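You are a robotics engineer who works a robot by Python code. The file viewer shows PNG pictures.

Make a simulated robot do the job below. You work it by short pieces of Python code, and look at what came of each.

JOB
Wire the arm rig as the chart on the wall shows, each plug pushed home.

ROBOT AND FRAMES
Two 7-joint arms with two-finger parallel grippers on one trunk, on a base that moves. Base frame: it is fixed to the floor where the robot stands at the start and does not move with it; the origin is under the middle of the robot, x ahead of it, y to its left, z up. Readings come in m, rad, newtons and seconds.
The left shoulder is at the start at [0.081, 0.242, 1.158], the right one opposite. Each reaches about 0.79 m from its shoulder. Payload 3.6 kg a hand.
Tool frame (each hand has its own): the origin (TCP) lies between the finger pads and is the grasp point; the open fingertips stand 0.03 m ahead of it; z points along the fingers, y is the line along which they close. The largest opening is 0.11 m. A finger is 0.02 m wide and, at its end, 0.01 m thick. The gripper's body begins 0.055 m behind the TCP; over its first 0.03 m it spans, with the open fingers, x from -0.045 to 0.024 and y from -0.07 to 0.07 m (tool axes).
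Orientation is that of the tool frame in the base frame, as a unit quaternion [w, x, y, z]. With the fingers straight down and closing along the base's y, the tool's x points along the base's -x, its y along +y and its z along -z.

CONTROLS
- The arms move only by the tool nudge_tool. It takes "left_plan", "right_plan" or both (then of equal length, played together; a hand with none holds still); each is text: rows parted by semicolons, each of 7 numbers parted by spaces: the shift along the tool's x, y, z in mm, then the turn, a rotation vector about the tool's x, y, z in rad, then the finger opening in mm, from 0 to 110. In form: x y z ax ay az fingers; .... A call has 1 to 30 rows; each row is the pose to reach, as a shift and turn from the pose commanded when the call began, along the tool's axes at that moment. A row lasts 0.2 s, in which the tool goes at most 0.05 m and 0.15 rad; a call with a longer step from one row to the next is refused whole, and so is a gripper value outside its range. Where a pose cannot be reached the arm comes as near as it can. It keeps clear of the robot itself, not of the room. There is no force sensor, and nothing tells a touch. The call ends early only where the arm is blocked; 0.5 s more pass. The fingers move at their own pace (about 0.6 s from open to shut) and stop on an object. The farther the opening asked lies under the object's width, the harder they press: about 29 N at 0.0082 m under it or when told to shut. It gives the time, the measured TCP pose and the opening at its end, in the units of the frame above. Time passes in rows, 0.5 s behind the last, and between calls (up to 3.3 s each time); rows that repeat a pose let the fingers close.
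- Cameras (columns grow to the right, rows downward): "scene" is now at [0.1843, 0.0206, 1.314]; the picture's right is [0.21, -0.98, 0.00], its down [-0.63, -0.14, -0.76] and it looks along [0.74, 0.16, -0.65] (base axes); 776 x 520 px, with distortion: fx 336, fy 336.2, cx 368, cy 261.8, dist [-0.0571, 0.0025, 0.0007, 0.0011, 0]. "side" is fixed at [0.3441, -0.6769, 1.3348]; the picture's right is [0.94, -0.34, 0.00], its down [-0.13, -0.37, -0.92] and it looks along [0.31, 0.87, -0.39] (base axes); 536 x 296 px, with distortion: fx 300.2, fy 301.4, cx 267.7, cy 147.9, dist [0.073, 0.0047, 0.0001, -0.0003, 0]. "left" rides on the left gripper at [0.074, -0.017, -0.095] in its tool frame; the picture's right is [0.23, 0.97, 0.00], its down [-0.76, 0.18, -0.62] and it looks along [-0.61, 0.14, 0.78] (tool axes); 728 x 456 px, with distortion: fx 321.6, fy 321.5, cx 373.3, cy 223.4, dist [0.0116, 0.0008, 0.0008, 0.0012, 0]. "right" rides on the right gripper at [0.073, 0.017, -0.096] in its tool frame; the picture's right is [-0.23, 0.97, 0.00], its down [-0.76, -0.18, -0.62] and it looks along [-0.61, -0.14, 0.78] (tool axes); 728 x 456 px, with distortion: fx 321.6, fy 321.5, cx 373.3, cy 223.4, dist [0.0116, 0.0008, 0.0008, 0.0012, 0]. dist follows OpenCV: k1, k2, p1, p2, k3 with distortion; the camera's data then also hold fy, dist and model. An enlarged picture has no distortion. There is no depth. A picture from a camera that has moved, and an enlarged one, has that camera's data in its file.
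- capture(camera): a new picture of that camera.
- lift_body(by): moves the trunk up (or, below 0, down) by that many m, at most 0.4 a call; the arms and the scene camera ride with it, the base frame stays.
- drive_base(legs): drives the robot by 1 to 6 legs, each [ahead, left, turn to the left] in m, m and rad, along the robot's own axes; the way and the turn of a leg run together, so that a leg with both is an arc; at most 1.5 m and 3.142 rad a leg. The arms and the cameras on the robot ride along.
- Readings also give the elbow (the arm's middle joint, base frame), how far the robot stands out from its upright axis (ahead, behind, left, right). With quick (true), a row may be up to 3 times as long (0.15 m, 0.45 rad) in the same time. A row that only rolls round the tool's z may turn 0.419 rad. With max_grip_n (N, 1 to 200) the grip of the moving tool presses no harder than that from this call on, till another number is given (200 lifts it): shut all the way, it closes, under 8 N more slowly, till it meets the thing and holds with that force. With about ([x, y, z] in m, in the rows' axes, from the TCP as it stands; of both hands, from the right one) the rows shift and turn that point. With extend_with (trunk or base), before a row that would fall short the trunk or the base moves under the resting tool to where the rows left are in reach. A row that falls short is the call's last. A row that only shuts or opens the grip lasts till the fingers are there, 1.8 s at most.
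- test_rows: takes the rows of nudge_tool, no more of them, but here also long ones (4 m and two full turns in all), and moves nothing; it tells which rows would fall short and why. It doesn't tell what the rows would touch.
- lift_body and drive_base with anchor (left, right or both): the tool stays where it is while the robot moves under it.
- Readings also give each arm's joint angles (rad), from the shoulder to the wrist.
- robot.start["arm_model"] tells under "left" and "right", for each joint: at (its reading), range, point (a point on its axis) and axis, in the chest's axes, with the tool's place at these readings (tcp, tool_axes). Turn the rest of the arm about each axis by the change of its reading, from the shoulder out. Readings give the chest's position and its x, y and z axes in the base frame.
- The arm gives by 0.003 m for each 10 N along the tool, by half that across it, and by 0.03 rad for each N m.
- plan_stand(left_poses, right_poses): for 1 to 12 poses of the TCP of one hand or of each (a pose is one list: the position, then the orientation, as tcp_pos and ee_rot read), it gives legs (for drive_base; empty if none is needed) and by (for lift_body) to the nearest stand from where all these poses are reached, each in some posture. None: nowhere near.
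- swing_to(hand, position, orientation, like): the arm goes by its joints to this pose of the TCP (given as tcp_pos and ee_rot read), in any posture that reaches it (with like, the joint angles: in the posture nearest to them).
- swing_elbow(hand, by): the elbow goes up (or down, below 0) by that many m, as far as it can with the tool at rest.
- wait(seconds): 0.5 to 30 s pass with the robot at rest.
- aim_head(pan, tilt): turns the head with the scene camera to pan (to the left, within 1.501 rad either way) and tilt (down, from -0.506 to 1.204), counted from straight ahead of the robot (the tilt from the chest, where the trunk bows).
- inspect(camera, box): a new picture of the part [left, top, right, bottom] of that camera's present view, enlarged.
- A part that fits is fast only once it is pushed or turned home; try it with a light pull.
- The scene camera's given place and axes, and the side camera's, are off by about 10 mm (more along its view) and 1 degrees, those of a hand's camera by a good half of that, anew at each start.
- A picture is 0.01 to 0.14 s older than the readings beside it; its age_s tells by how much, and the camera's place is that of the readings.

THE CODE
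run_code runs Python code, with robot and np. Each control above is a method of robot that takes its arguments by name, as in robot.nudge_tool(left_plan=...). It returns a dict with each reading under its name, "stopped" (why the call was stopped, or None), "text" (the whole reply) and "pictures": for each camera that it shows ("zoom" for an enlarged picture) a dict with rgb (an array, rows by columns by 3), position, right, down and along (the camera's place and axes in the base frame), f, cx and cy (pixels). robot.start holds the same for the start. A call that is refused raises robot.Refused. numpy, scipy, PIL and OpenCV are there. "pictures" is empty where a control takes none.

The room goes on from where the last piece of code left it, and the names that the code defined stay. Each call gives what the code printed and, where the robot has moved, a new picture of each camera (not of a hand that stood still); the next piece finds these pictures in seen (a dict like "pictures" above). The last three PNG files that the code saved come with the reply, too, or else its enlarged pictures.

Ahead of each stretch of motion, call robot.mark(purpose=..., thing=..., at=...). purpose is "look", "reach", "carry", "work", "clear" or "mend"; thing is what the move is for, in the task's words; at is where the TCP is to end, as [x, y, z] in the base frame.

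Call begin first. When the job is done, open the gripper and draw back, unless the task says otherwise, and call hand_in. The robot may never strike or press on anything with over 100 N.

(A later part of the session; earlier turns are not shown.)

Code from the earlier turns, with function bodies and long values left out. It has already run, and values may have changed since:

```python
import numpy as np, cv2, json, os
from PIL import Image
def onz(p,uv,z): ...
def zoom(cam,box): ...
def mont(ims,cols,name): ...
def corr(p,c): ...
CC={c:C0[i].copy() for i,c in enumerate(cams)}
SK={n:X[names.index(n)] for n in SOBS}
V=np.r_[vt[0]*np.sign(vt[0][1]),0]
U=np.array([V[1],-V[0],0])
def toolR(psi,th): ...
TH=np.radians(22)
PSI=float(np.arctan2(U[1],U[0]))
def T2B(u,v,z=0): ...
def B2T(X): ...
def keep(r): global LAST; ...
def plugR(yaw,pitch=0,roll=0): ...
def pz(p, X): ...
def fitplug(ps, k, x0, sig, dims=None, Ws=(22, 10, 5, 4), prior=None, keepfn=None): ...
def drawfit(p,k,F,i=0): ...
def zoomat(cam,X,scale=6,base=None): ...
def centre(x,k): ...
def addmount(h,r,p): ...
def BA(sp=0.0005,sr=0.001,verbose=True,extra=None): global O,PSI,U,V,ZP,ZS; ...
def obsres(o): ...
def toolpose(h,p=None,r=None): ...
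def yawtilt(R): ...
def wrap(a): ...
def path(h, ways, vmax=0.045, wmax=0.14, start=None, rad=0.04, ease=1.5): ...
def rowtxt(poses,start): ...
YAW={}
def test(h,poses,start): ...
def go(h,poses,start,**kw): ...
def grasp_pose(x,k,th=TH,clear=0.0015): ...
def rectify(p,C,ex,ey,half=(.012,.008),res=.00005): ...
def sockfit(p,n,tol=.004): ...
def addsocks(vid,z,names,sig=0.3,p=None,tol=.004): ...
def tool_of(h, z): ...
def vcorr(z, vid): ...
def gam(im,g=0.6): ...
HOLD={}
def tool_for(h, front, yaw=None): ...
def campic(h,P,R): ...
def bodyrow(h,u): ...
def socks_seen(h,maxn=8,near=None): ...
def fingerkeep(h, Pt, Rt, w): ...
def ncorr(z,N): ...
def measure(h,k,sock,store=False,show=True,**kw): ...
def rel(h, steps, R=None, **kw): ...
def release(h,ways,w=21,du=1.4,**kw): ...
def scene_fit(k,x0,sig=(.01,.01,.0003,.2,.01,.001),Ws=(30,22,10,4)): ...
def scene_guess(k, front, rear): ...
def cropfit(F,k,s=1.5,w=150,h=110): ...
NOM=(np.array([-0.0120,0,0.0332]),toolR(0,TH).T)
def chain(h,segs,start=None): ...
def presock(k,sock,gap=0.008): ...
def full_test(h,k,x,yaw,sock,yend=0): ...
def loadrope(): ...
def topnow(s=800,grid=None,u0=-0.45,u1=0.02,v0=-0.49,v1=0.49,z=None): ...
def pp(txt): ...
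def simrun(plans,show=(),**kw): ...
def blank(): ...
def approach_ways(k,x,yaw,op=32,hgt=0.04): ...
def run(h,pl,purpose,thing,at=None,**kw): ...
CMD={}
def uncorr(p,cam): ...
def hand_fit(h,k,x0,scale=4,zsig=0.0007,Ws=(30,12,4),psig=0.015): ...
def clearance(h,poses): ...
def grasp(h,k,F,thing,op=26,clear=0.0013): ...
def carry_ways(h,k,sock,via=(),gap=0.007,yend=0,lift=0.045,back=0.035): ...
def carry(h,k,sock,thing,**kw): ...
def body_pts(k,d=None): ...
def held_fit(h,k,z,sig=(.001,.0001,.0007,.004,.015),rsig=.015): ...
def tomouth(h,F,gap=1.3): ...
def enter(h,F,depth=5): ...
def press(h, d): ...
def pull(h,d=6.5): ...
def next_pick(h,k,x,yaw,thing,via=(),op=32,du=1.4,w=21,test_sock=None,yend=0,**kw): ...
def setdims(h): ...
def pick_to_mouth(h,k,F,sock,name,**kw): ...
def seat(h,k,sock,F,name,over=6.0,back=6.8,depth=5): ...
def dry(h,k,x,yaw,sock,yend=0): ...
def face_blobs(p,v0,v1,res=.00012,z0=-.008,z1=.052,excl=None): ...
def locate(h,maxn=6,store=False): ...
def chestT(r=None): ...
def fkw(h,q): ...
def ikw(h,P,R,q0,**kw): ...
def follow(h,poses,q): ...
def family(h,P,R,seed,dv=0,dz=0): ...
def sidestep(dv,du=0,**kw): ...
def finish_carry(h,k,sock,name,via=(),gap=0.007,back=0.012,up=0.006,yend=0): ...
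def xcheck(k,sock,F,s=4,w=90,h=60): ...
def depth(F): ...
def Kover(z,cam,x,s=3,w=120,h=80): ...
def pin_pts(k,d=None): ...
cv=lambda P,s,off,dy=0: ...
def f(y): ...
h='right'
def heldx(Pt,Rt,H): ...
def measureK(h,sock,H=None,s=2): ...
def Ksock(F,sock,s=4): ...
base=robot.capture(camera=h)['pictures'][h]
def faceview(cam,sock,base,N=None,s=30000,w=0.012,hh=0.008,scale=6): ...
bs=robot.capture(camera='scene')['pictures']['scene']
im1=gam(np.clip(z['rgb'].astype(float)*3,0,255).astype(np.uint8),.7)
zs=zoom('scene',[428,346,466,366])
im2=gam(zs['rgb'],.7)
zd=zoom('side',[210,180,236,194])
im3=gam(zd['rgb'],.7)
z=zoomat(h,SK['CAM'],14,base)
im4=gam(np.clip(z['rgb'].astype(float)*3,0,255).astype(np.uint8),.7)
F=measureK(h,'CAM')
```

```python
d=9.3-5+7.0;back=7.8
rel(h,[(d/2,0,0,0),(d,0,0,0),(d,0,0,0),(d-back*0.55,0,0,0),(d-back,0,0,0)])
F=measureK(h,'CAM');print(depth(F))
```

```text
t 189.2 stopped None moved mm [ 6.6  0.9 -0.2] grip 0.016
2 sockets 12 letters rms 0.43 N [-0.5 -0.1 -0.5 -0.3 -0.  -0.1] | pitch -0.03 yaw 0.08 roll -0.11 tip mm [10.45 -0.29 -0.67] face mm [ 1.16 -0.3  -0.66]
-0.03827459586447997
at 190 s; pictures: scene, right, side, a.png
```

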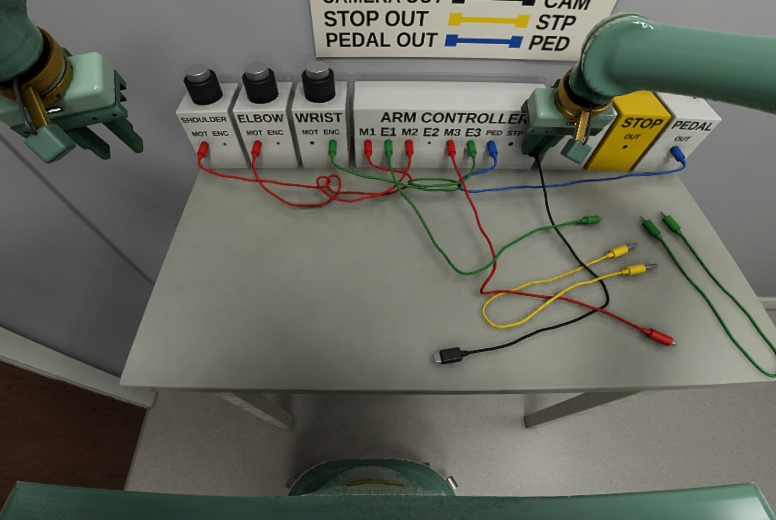

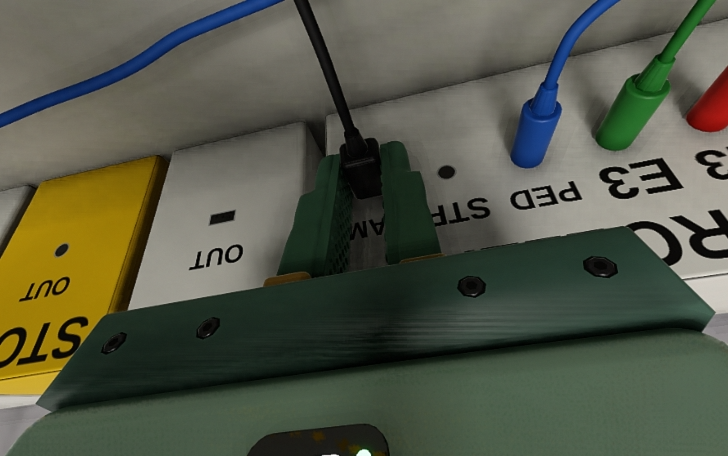

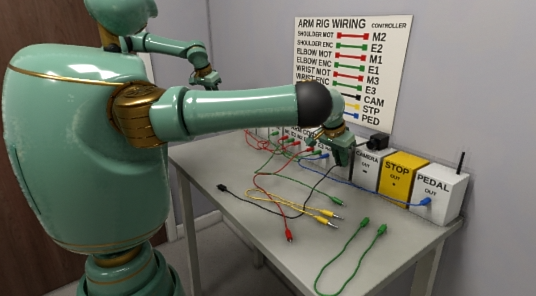

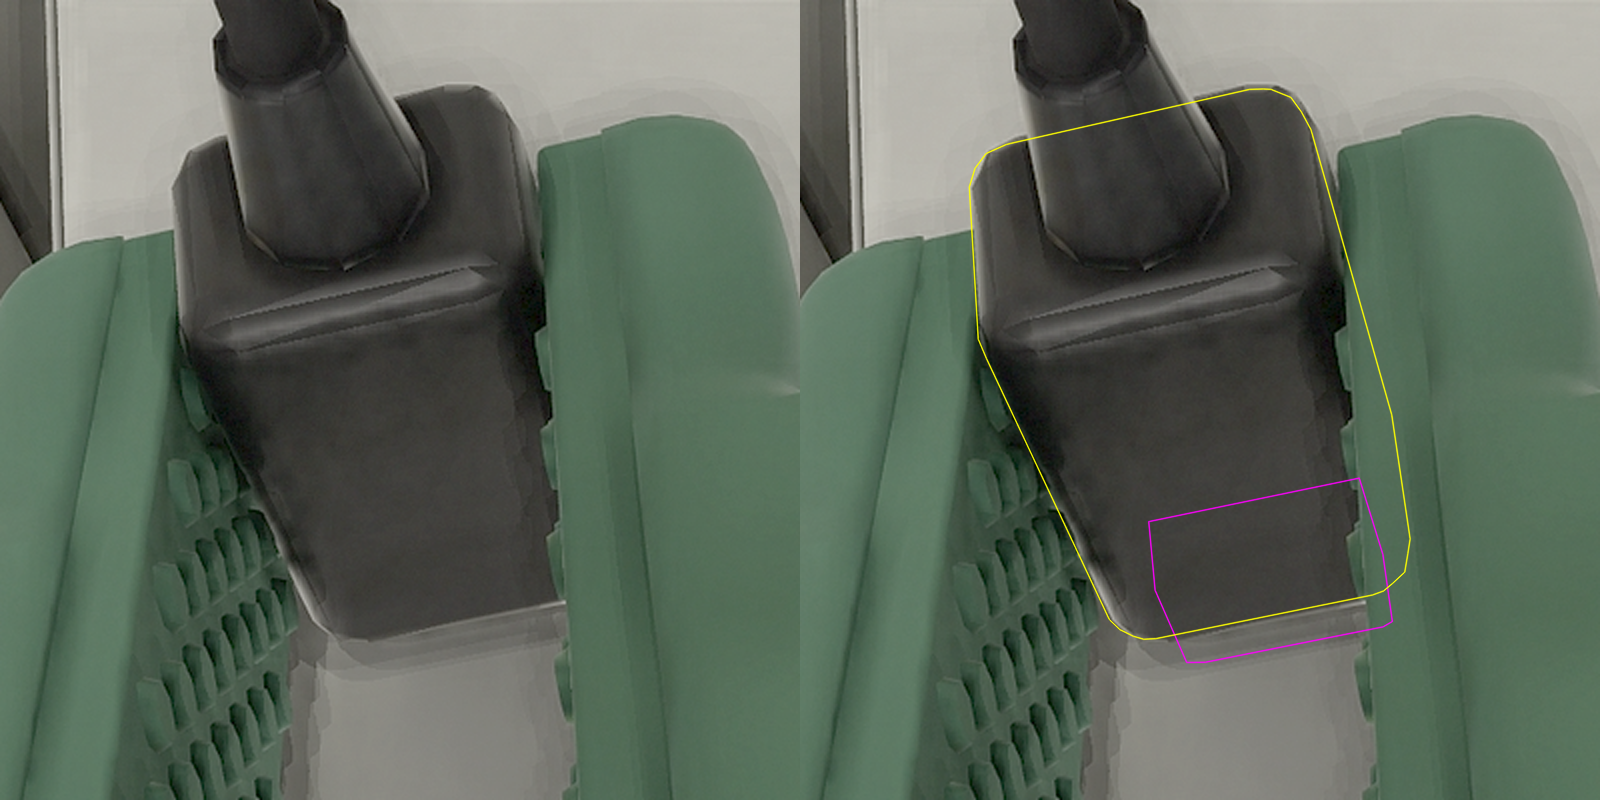

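```python
k='G';Fn=scene_fit(k,scene_guess(k,(599,219),(585,222)));x=Fn['x'];yaw=wrap(x[3]-PSI)
z1=zoom('scene',[450,200,690,360])
mont([cv2.resize(gam(z1['rgb'],.75),None,fx=1.4,fy=1.4,interpolation=cv2.INTER_CUBIC),cropfit(Fn,k,2.5,110,80)],1,'m.png')
dry(h,k,x,yaw,'WM')
```

```text
scene fit [-0.1253 -0.248   0.8566] yaw -80.9 pitch -0.2 [87] [0.29]
30 rows: every row is in reach
at 190 s; pictures: scene, side, m.png
```

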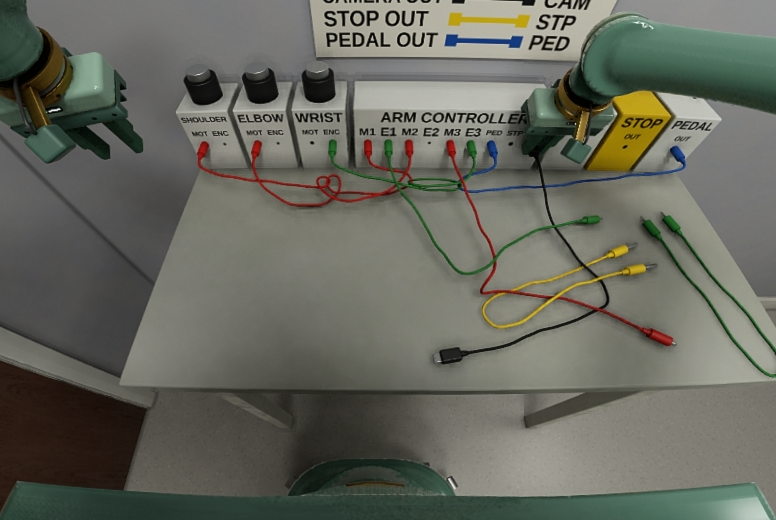

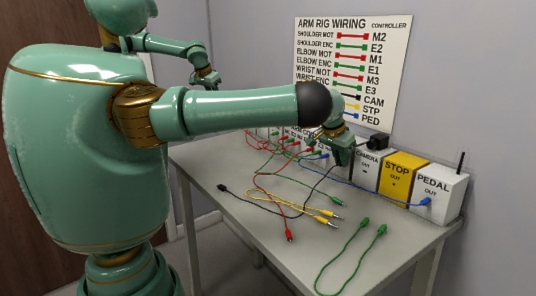

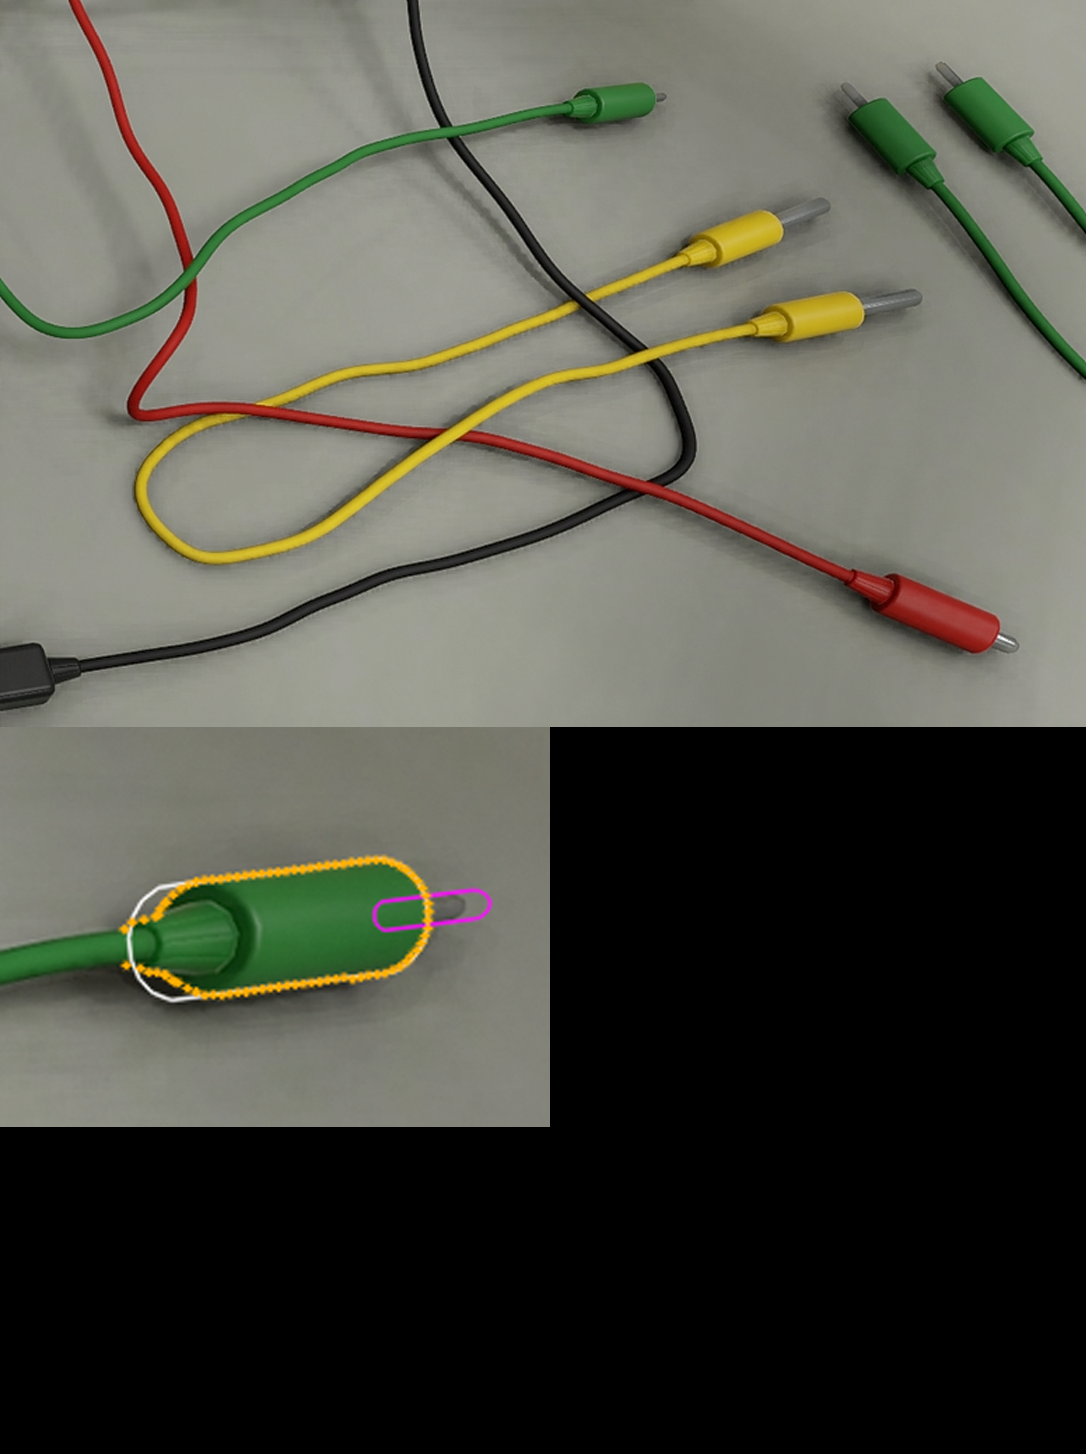

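```python
def both_fit(k,x0,sig=(.01,.01,.004,.3,.4,.001),Ws=(22,10,4)):
    ps=[corr(zoomat(c,centre(x0,k),6,robot.capture(camera=c)['pictures'][c]),CC[c]) for c in('scene','side')]
    F=fitplug(ps,k,x0,sig,Ws=Ws);F['ps']=ps;print('fit',B2T(F['x'][:3]),'yaw %.1f pitch %.1f'%(np.degrees(wrap(F['x'][3]-PSI)),np.degrees(F['x'][4])),F['n'],F['med']);ims=[]
    for i,p in enumerate(ps):
        uv=F['H'][i].mean(0).astype(int);c=lambda im:cv2.resize(gam(im[max(uv[1]-70,0):uv[1]+70,max(uv[0]-110,0):uv[0]+110],.7),None,fx=3.5,fy=3.5,interpolation=cv2.INTER_CUBIC);ims+=[c(p['rgb']),c(drawfit(p,k,F,i))]
    mont(ims,2,'m.png');return F
x0=x.copy();x0[4]=-0.3;x0[2]+=0.001
Fn=both_fit(k,x0)
```

```text
fit [-0.1252 -0.2471  0.8563] yaw -73.6 pitch -10.7 [86, 84] [0.19, 0.41]
at 190 s; pictures: m.png
```

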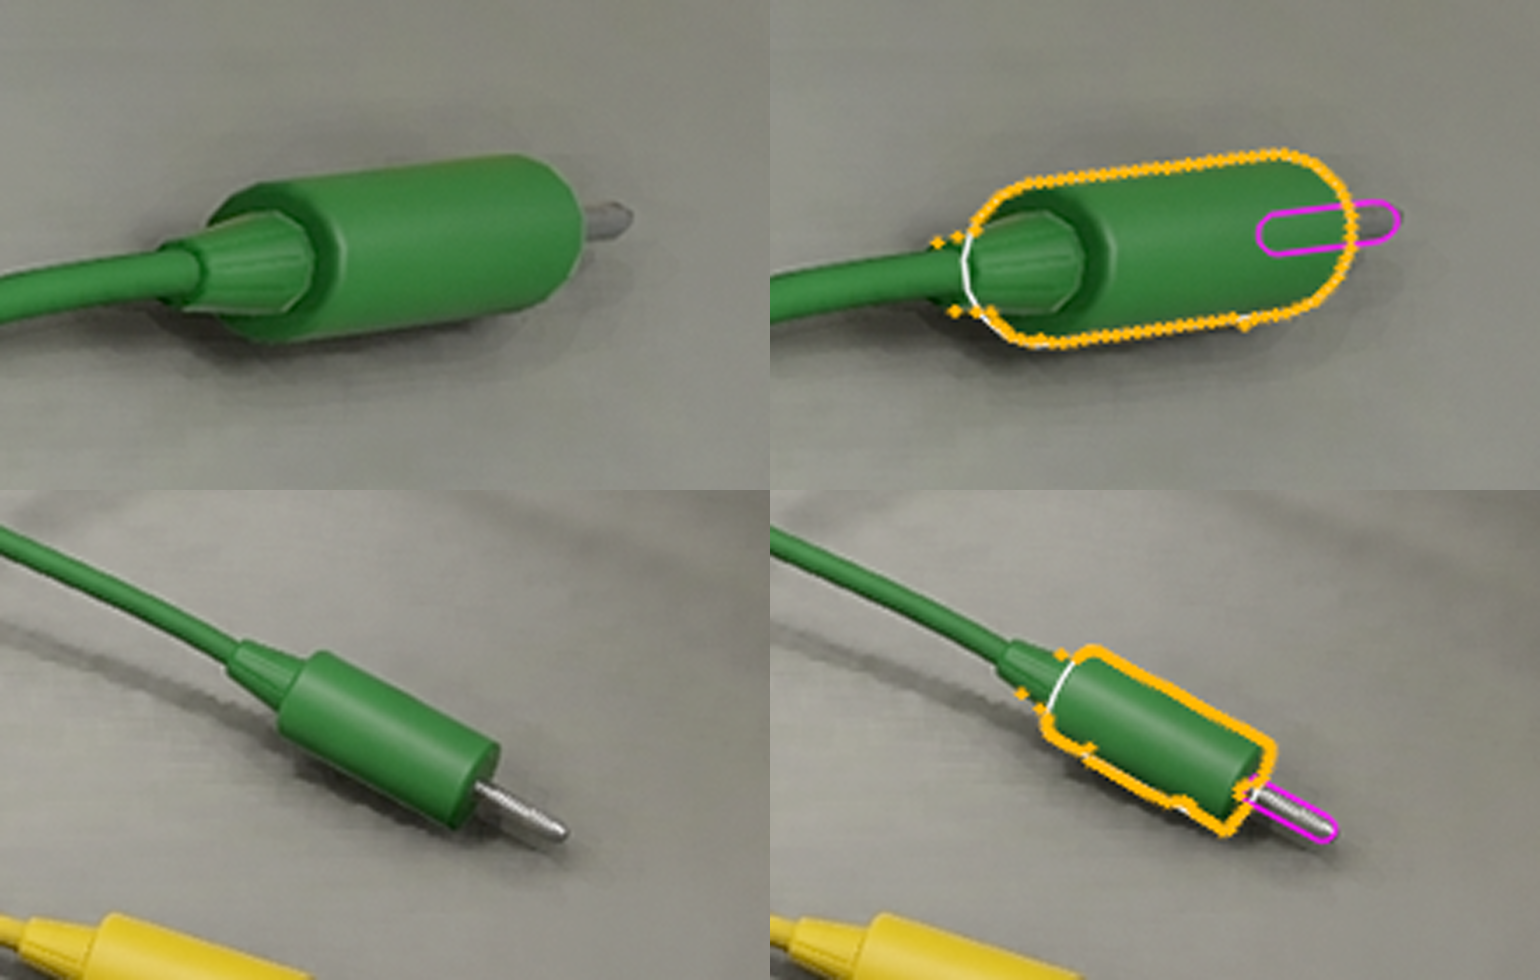

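```python
x=Fn['x'];yaw=wrap(x[3]-PSI)
CSTD=np.array([-0.01257,0,0.03299])
def gpose(x,y=None,c=CSTD):
    y=x[3] if y is None else y;th=TH+min(x[4],0.02);R=toolR(y,th);return x[:3]-R@c,y,th
def next_pick2(h,k,x,yaw,thing,via=(),op=32,du=1.4,w=21,hgt=0.04):
    P0=toolpose(h)[0];G,y,th=gpose(x,PSI+yaw)
    ways=[(P0-U*0.045+[0,0,0.06],YAW[h]+np.clip(PSI+yaw-YAW[h],-.3,.3),TH,op)]+[(T2B(*q),None,None,op) for q in via]+[(G+[0,0,hgt+0.04],y,th,op),(G+[0,0,hgt],y,th,op)]
    pl=release(h,ways,w=w,du=du,ease=2);print('clearance',round(clearance(h,pl[0][4:]),3));return run(h,pl,'reach',thing,G)
def grasp2(h,k,F,thing,op=26):
    X=F['x'];st=F['st'];G,y,th=gpose(X,YAW[h]+wrap(X[3]-YAW[h]));Rg=toolR(y,th)
    low=min((G+Rg@[a,0,.03])[2] for a in(-.01,.01));G[2]+=max(0,ZP-0.007+0.0013-low)
    poses,_=path(h,[(G+[0,0,0.018],y,th,op),(G,y,th,op)],start=st,vmax=0.018);poses+=[poses[-1][:2]+(0,y)]
    robot.mark(purpose='reach',thing=thing,at=G.tolist());r=go(h,poses,st);CMD[h]=poses[-1][:2]
    HOLD[h]=(Rg.T@(X[:3]-G),Rg.T@plugR(X[3],X[4],X[5]))
    base=robot.capture(camera=h)['pictures'][h];Pt,Rt=tool_of(h,base);addmount(h,r,base)
    if k=='K': return
    z=zoomat(h,Pt+Rt@(HOLD[h][0]-0.006*HOLD[h][1][:,0]),4.5,base);Fh=held_fit(h,k,z,sig=(.0012,.0001,.0008,.004,.03))
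    print('expected',(HOLD[h][0]*1000).round(2),'held',(Fh['c']*1000).round(2),'pitch %.2f'%np.degrees(Fh['x'][4]),Fh['n'],Fh['med']);HOLD[h]=(Fh['c'],Fh['R']);return Fh
r=next_pick2(h,k,x,yaw,'green plug for ELBOW ENC',du=1.8,w=24)
F=hand_fit(h,k,x,psig=0.05)
Image.fromarray(gam(drawfit(F['p'],k,F))).save('m.png')
```

```text
clearance 0.042
t 193.0 right T [-0.1327 -0.229   0.9263] err mm [-2.1 -0.6  0.1] rot [-4.  0. -2.] grip 0.0318 q [ 2.07  0.9  -2.21  1.68  2.   -1.51  2.46] elbow [-0.37 -0.34  1.22]
hand fit [-0.1258 -0.2467  0.856 ] yaw -73.9 pitch -10.7 [82] [0.28] in tool [-5.47  1.33 72.88] cam-cmd [-2.2  0.4  0.2]
at 193 s; pictures: scene, right, side, m.png
```

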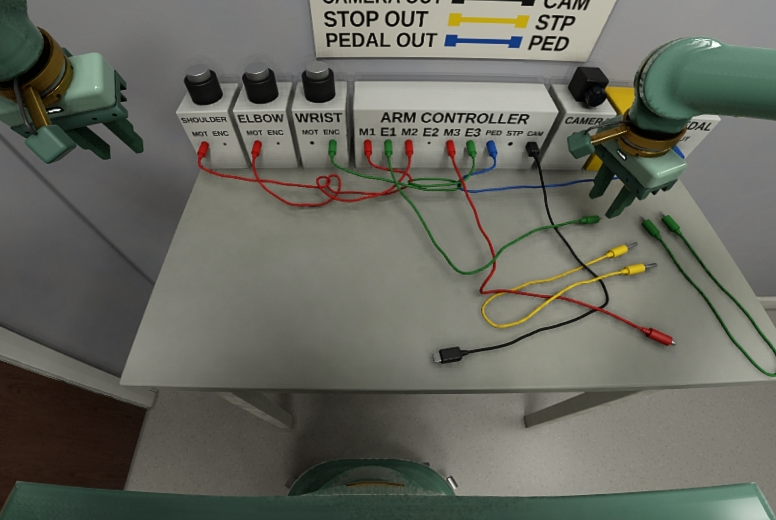

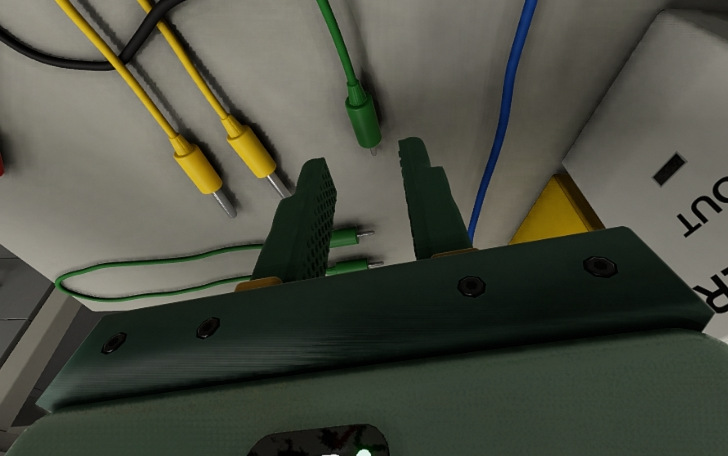

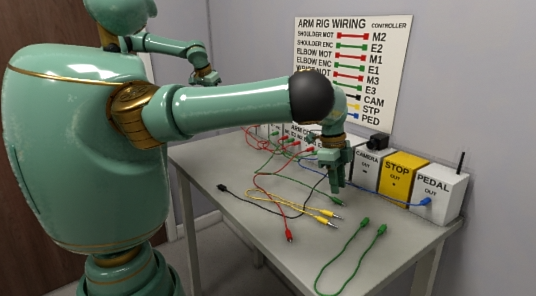

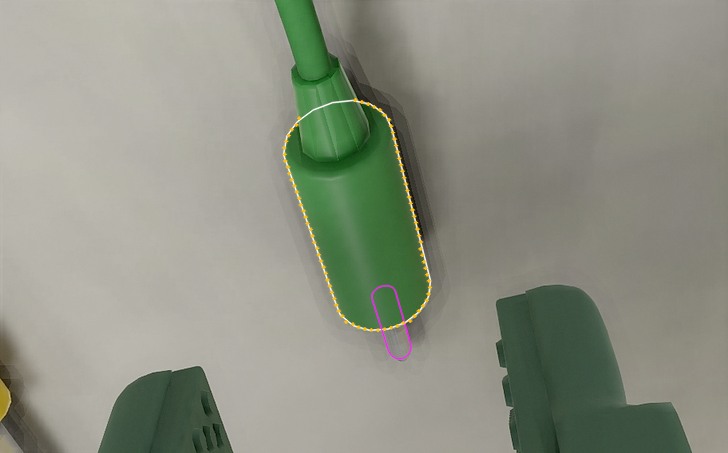

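```python
Fh=grasp2(h,k,F,'green plug for ELBOW ENC')
if 0.0118<LAST[h+'_grip_width']<0.014:
    P0=toolpose(h)[0];th0=yawtilt(toolpose(h)[1])[1]
    pl=path(h,[(P0+[0,0,0.012],YAW[h],th0,0),(P0+[0,0,0.07],None,None,0),(T2B(-0.15,-0.14,0.99),PSI-0.5,TH,0),(T2B(-0.16,0.02,0.995),PSI,TH,0),(T2B(-0.125,0.185,0.985),PSI,TH,0)],vmax=0.04,ease=2)
    print('clearance',clearance(h,pl[0]))
    r=run(h,pl,'carry','green plug to ELBOW ENC',at=presock(k,'EE'))
    if r and not r['stopped']: sidestep(0.08)
```

```text
t 194.8 right T [-0.1303 -0.2284  0.8875] err mm [0.6 0.5 1.6] rot [ 0.  1. -6.] grip 0.0123 q [ 1.97  0.88 -2.21  1.64  1.91 -1.42  2.46] elbow [-0.36 -0.33  1.19]
expected [-12.57  -0.    32.99] held [-14.08   0.17  34.31] pitch -9.71 [38] [0.76]
clearance 0.05371570650861466
t 198.6 right T [-0.1257  0.1862  0.9846] err mm [-1.   0.9 -0.4] rot [ 5. -2. -1.] grip 0.0123 q [ 1.98  0.02 -1.87  1.51  1.87 -1.5   1.96] elbow [-0.27 -0.09  1.23]
t 200.1 None base [-0.6526  0.2155  0.    ] heading 0.0017
at 200 s; pictures: scene, right, left, side, 847_zoom.png
```

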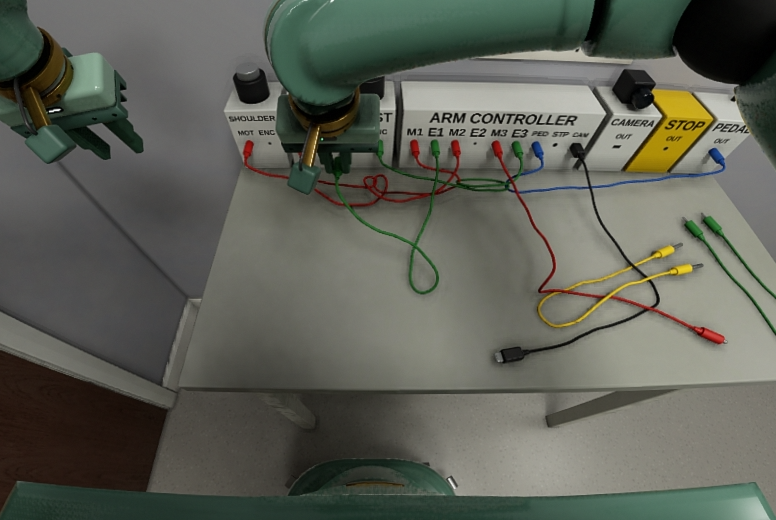

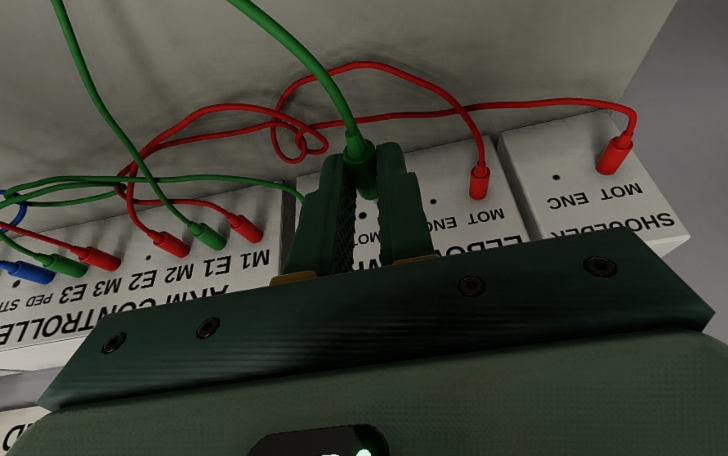

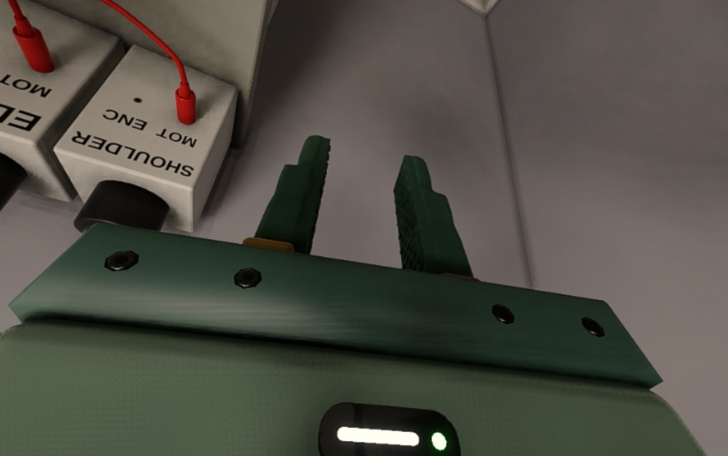

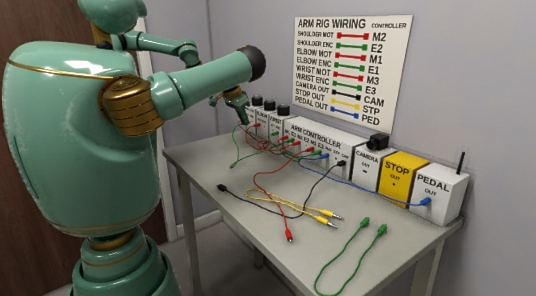

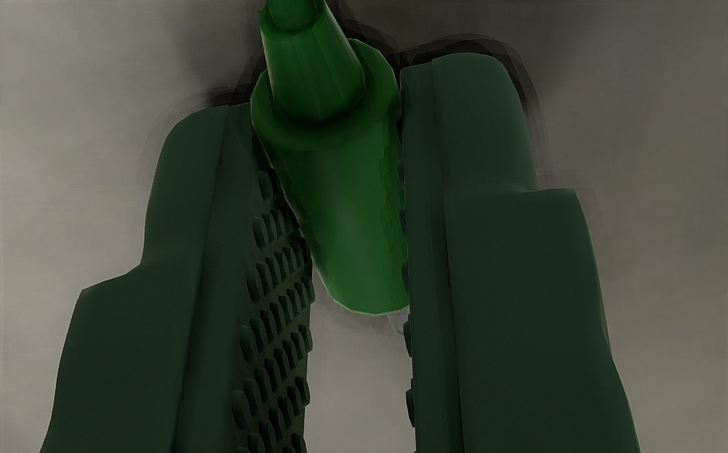

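```python
Rp=NOM[1].copy();HOLD[h]=(np.array([-0.0130,0.0001,0.0335]),Rp)
base=robot.capture(camera=h)['pictures'][h];Pt,Rt=tool_of(h,base)
z=zoomat(h,Pt+Rt@(HOLD[h][0]-0.006*HOLD[h][1][:,0]),4.5,base);Fh=held_fit(h,k,z,sig=(.0008,.0001,.0006,.004,.015))
print('held',(Fh['c']*1000).round(2),'pitch %.2f'%np.degrees(Fh['x'][4]),Fh['n'],Fh['med']);HOLD[h]=(Fh['c'],Fh['R'])
F=finish_carry(h,k,'EE','green plug',back=0.03,up=0.02)
xcheck(k,'EE',F)
```

```text
held [-14.05   0.2   34.25] pitch 0.63 [41] [0.82]
clearance 0.032
t 201.9 right T [-0.0475  0.3005  0.9348] err mm [-1.8 -0.5 -1.9] rot [-5.  0.  3.] grip 0.0123 q [ 1.77 -0.2  -1.83  0.91  1.82 -1.44  1.59] elbow [-0.27  0.06  1.16]
1 sockets 14 letters rms 0.37 N [-1.4 -1.8  0.9 -0.6 -0.   0.2] | in hand [-14.42   0.12  34.87] [36] [0.89] | pitch 0.21 yaw 0.24 roll -9.05 tip mm [-9.15 -1.6  -0.21] face mm [-22.15  -1.65  -0.26]
t 202.5 stopped None moved mm [7.8 0.8 1.7] grip 0.0123
2 sockets 13 letters rms 0.52 N [-2.1 -1.  -0.2 -0.3  0.2 -0.1] | in hand [-14.41   0.1   34.82] [38] [0.71] | pitch 0.25 yaw 0.11 roll 12.88 tip mm [-1.89 -0.51 -0.7 ] face mm [-14.89  -0.53  -0.76]
at 203 s; pictures: scene, right, side, fit.png, m.png
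```

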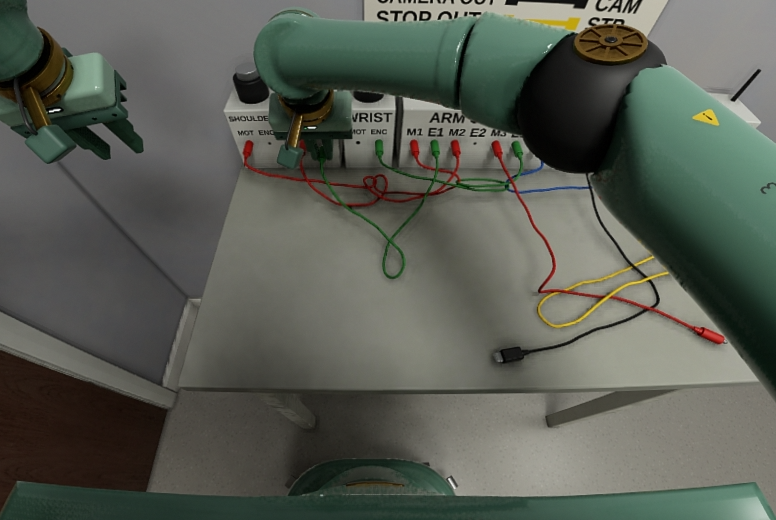

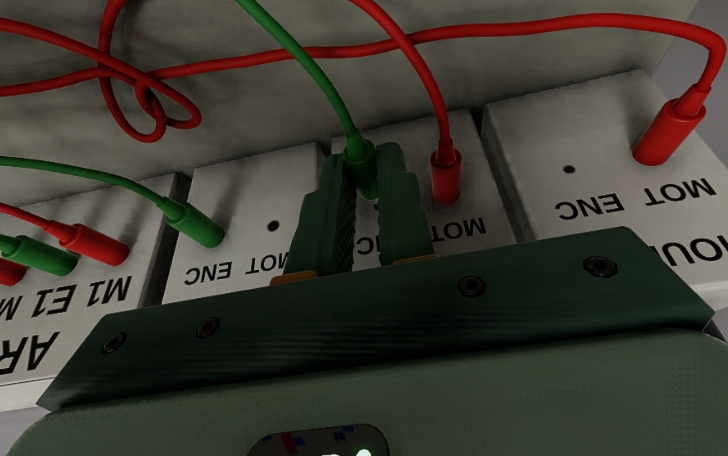

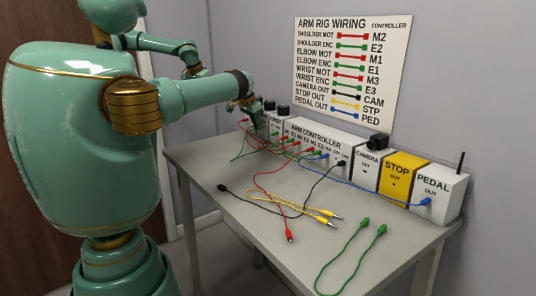

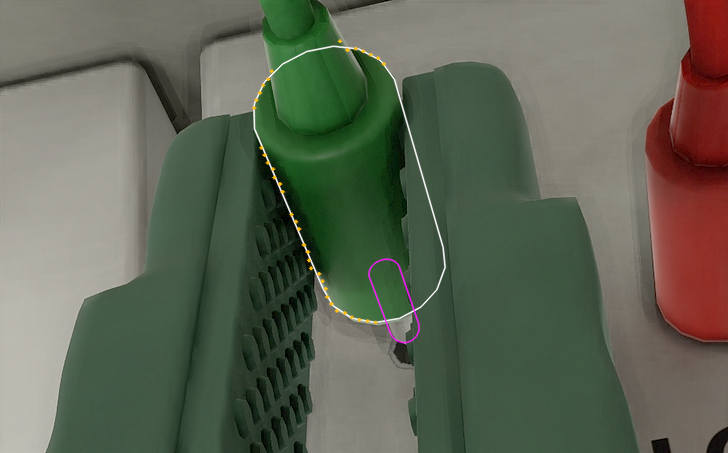

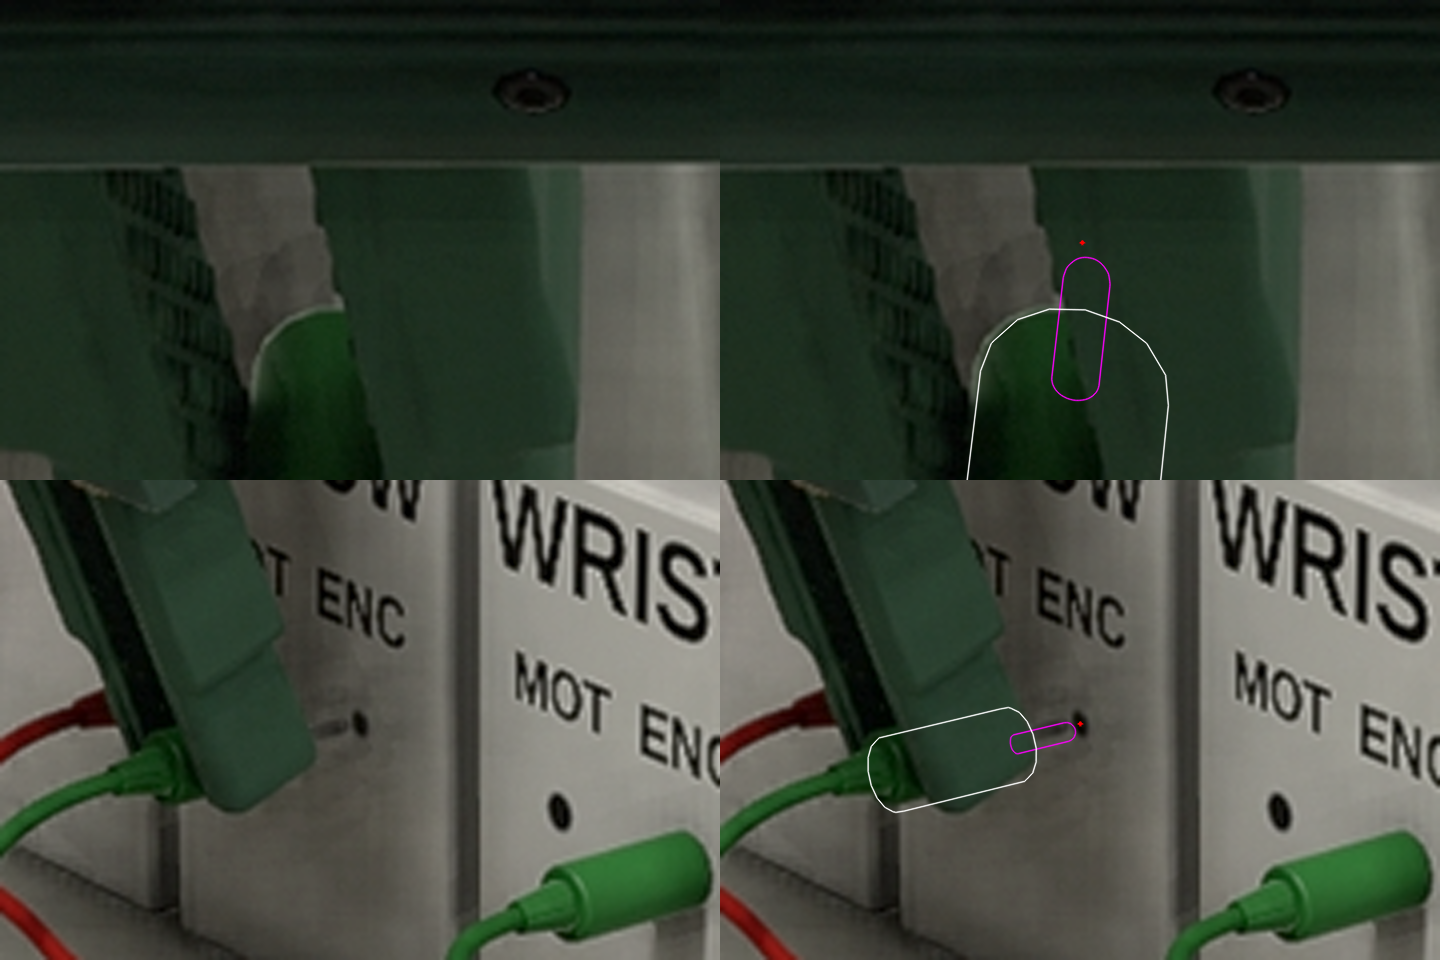

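```python
F['e']=np.array([-2.95,-0.3,0.2])/1000
F=seat(h,k,'EE',F,'green plug',over=6.3,back=7.0,depth=5);print(depth(F))
xcheck(k,'EE',F)
```

```text
t 203.4 stopped None moved mm [ 7.4 -0.8 -0.7] grip 0.0123
1 sockets 13 letters rms 0.53 N [-2.1 -1.4 -0.3 -1.9 -0.4  0.3] | in hand [-14.53   0.12  34.55] [37] [0.73] | pitch 0.43 yaw 0.13 roll 12.83 tip mm [ 5.31 -0.56 -0.4 ] face mm [-7.69 -0.59 -0.5 ]
t 204.9 stopped None moved mm [ 8.1  0.7 -0.2] grip 0.0123
2 sockets 13 letters rms 0.54 N [-0.4  0.1  1.7  0.3 -0.  -1. ] | in hand [-14.42   0.11  34.66] [39] [0.64] | pitch 0.43 yaw 0.08 roll 15.97 tip mm [15.02 -0.59 -0.76] face mm [ 2.02 -0.61 -0.86]
0.46888673134067416
at 205 s; pictures: scene, right, side, fit.png, m.png
```

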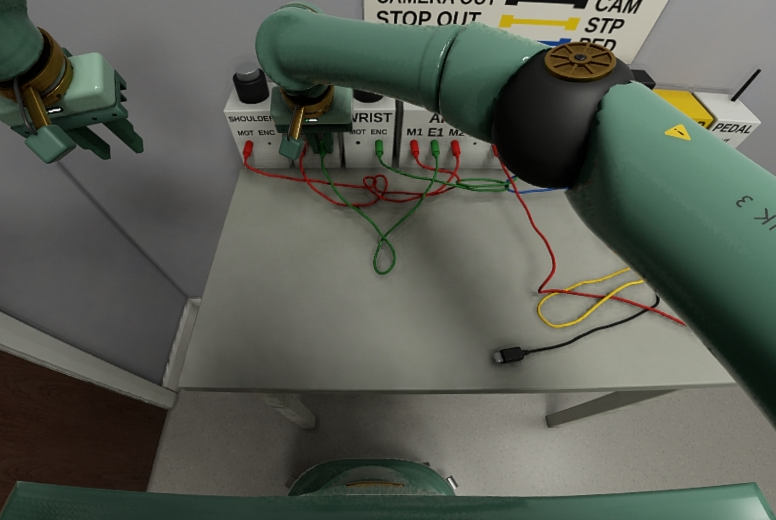

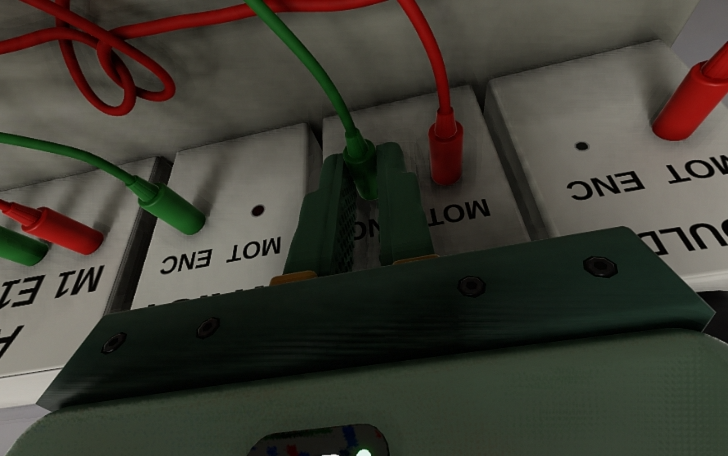

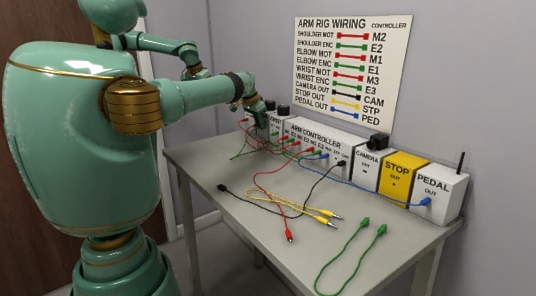

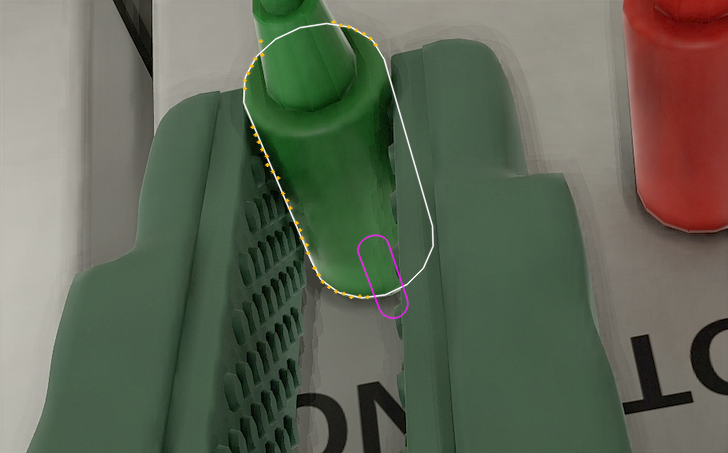

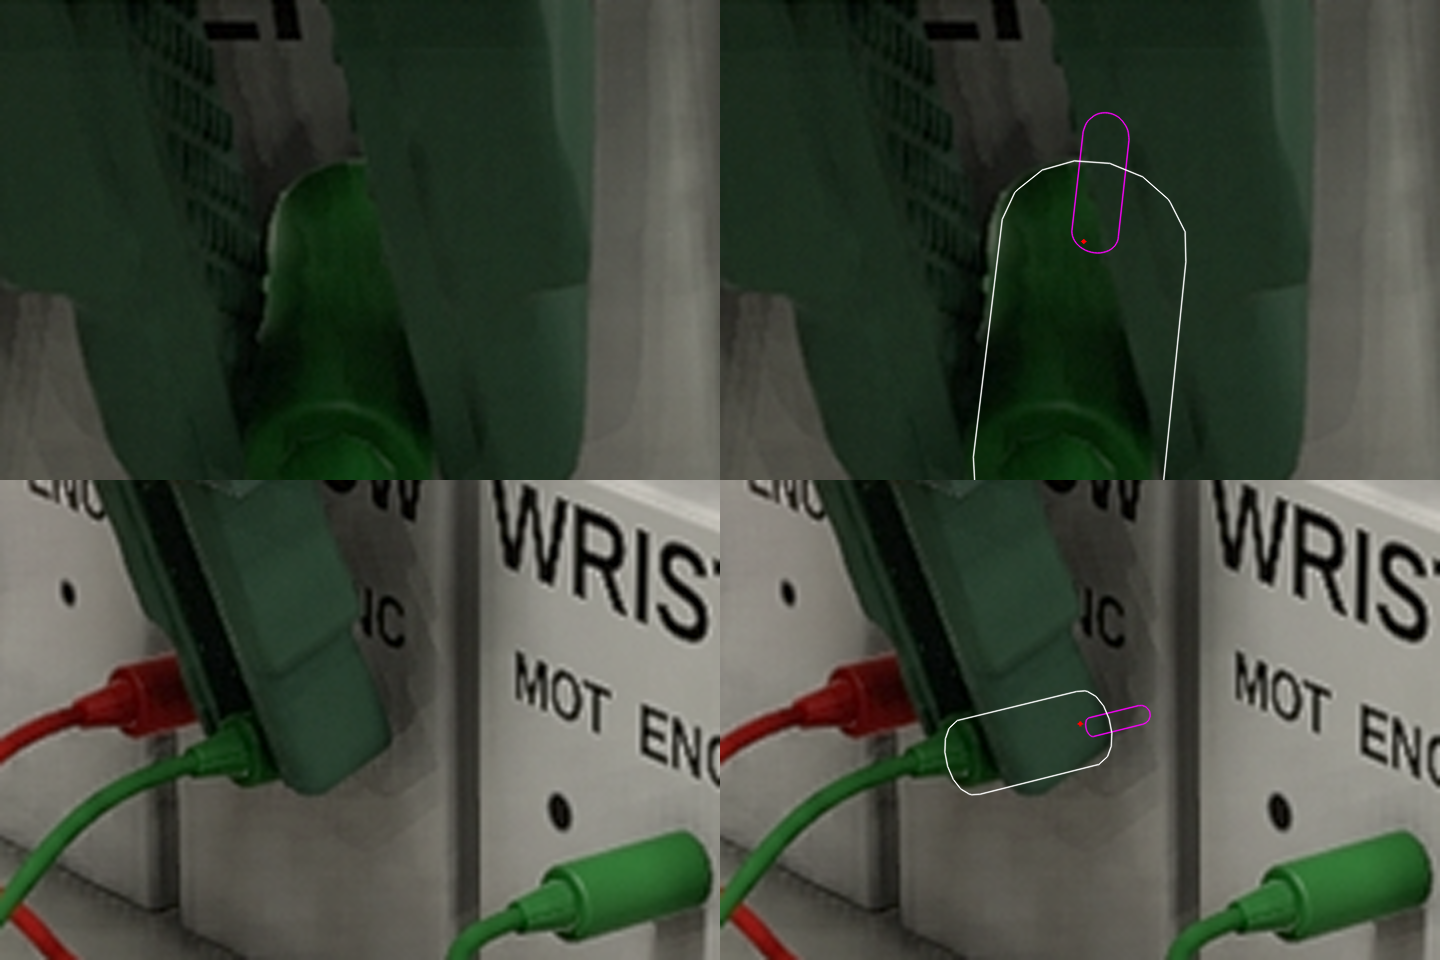

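```python
def side_fit(k,front,rear,sig=(.01,.01,.0003,.3,.01,.001),Ws=(24,12,4)):
    b=robot.capture(camera='side')['pictures']['side'];p=corr(b,CC['side']);a,c=onz(p,front,ZP),onz(p,rear,ZP);d=(a-c)/np.linalg.norm(a-c);x0=np.r_[(a+c)/2+d*0.0141,np.arctan2(d[1],d[0]),0,0]
    p=corr(zoomat('side',centre(x0,k),6,b),CC['side']);F=fitplug([p],k,x0,sig,Ws=Ws);F['p']=p
    print('side fit',B2T(F['x'][:3]),'yaw %.1f pitch %.1f'%(np.degrees(wrap(F['x'][3]-PSI)),np.degrees(F['x'][4])),F['n'],F['med']);return F
FY1=side_fit('Y',(326,222),(315,217));FY0=side_fit('Y',(332,215),(321,212));FR=side_fit('R',(291,240),(287,231))
mont([cropfit(FY1,'Y',2),cropfit(FY0,'Y',2),cropfit(FR,'R',2)],3,'m.png')
k='Y';x=FY1['x'];yaw=wrap(x[3]-PSI);dry(h,k,x,yaw,'STP')
xr=FR['x'];dry(h,'R',xr,wrap(xr[3]-PSI),'WM')
```

```text
side fit [-0.224  -0.2852  0.8566] yaw -78.4 pitch 0.1 [84] [0.28]
side fit [-0.1879 -0.2711  0.8566] yaw -67.9 pitch 0.0 [83] [0.21]
side fit [-0.3432 -0.2756  0.8566] yaw -119.3 pitch -0.0 [79] [0.43]
31 rows: every row is in reach
38 rows: right hand would fall short: row 7, 8, 9, 10, 11, 12, 13 (row 7: joint 3, 7 at its end (1 is at the shoulder); short by 0.078 m and 0.262 rad; another posture of the arm reaches the last pose; with extend_with the robot looks for a place from which the rows are in reach)
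at 205 s; pictures: scene, side, m.png
```

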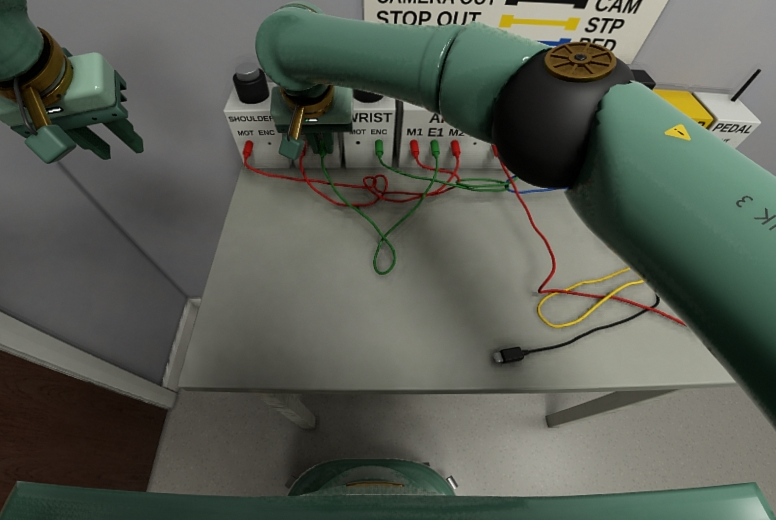

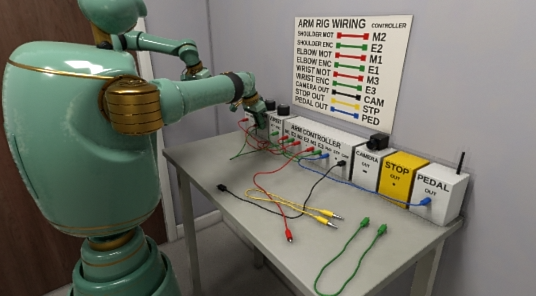

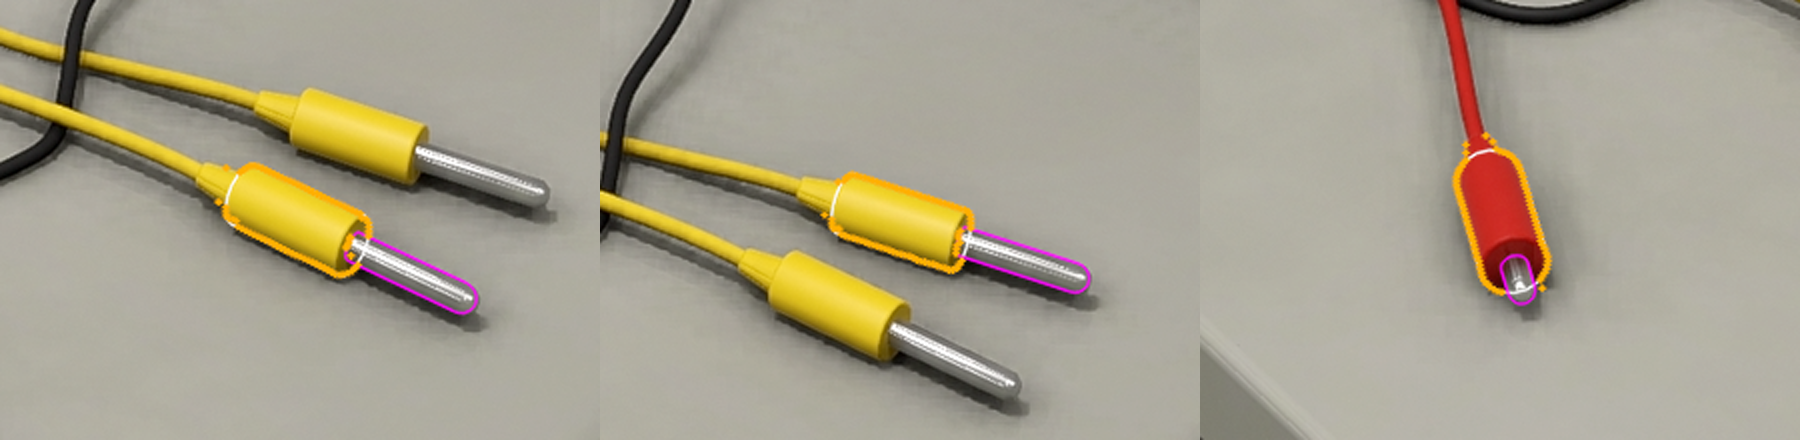

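```python
r=next_pick2(h,k,x,yaw,'yellow plug for STP',via=[(-0.15,0.17,1.0)],du=1.6,w=20,op=28)
F=hand_fit(h,k,x)
Image.fromarray(gam(drawfit(F['p'],k,F))).save('m.png')
```

```text
clearance 0.045
t 209.5 right T [-0.2309 -0.2614  0.9217] err mm [-2.  -0.3 -0.7] rot [ 3. -6.  3.] grip 0.0281 q [ 2.11  1.36 -2.2   2.    1.72 -1.76  2.6 ] elbow [-0.49 -0.33  1.18]
hand fit [-0.2236 -0.285   0.8581] yaw -77.9 pitch -0.2 [82] [0.3] in tool [ 2.35  1.61 68.35] cam-cmd [-1.1 -0.9 -0.2]
at 209 s; pictures: scene, right, side, m.png
```

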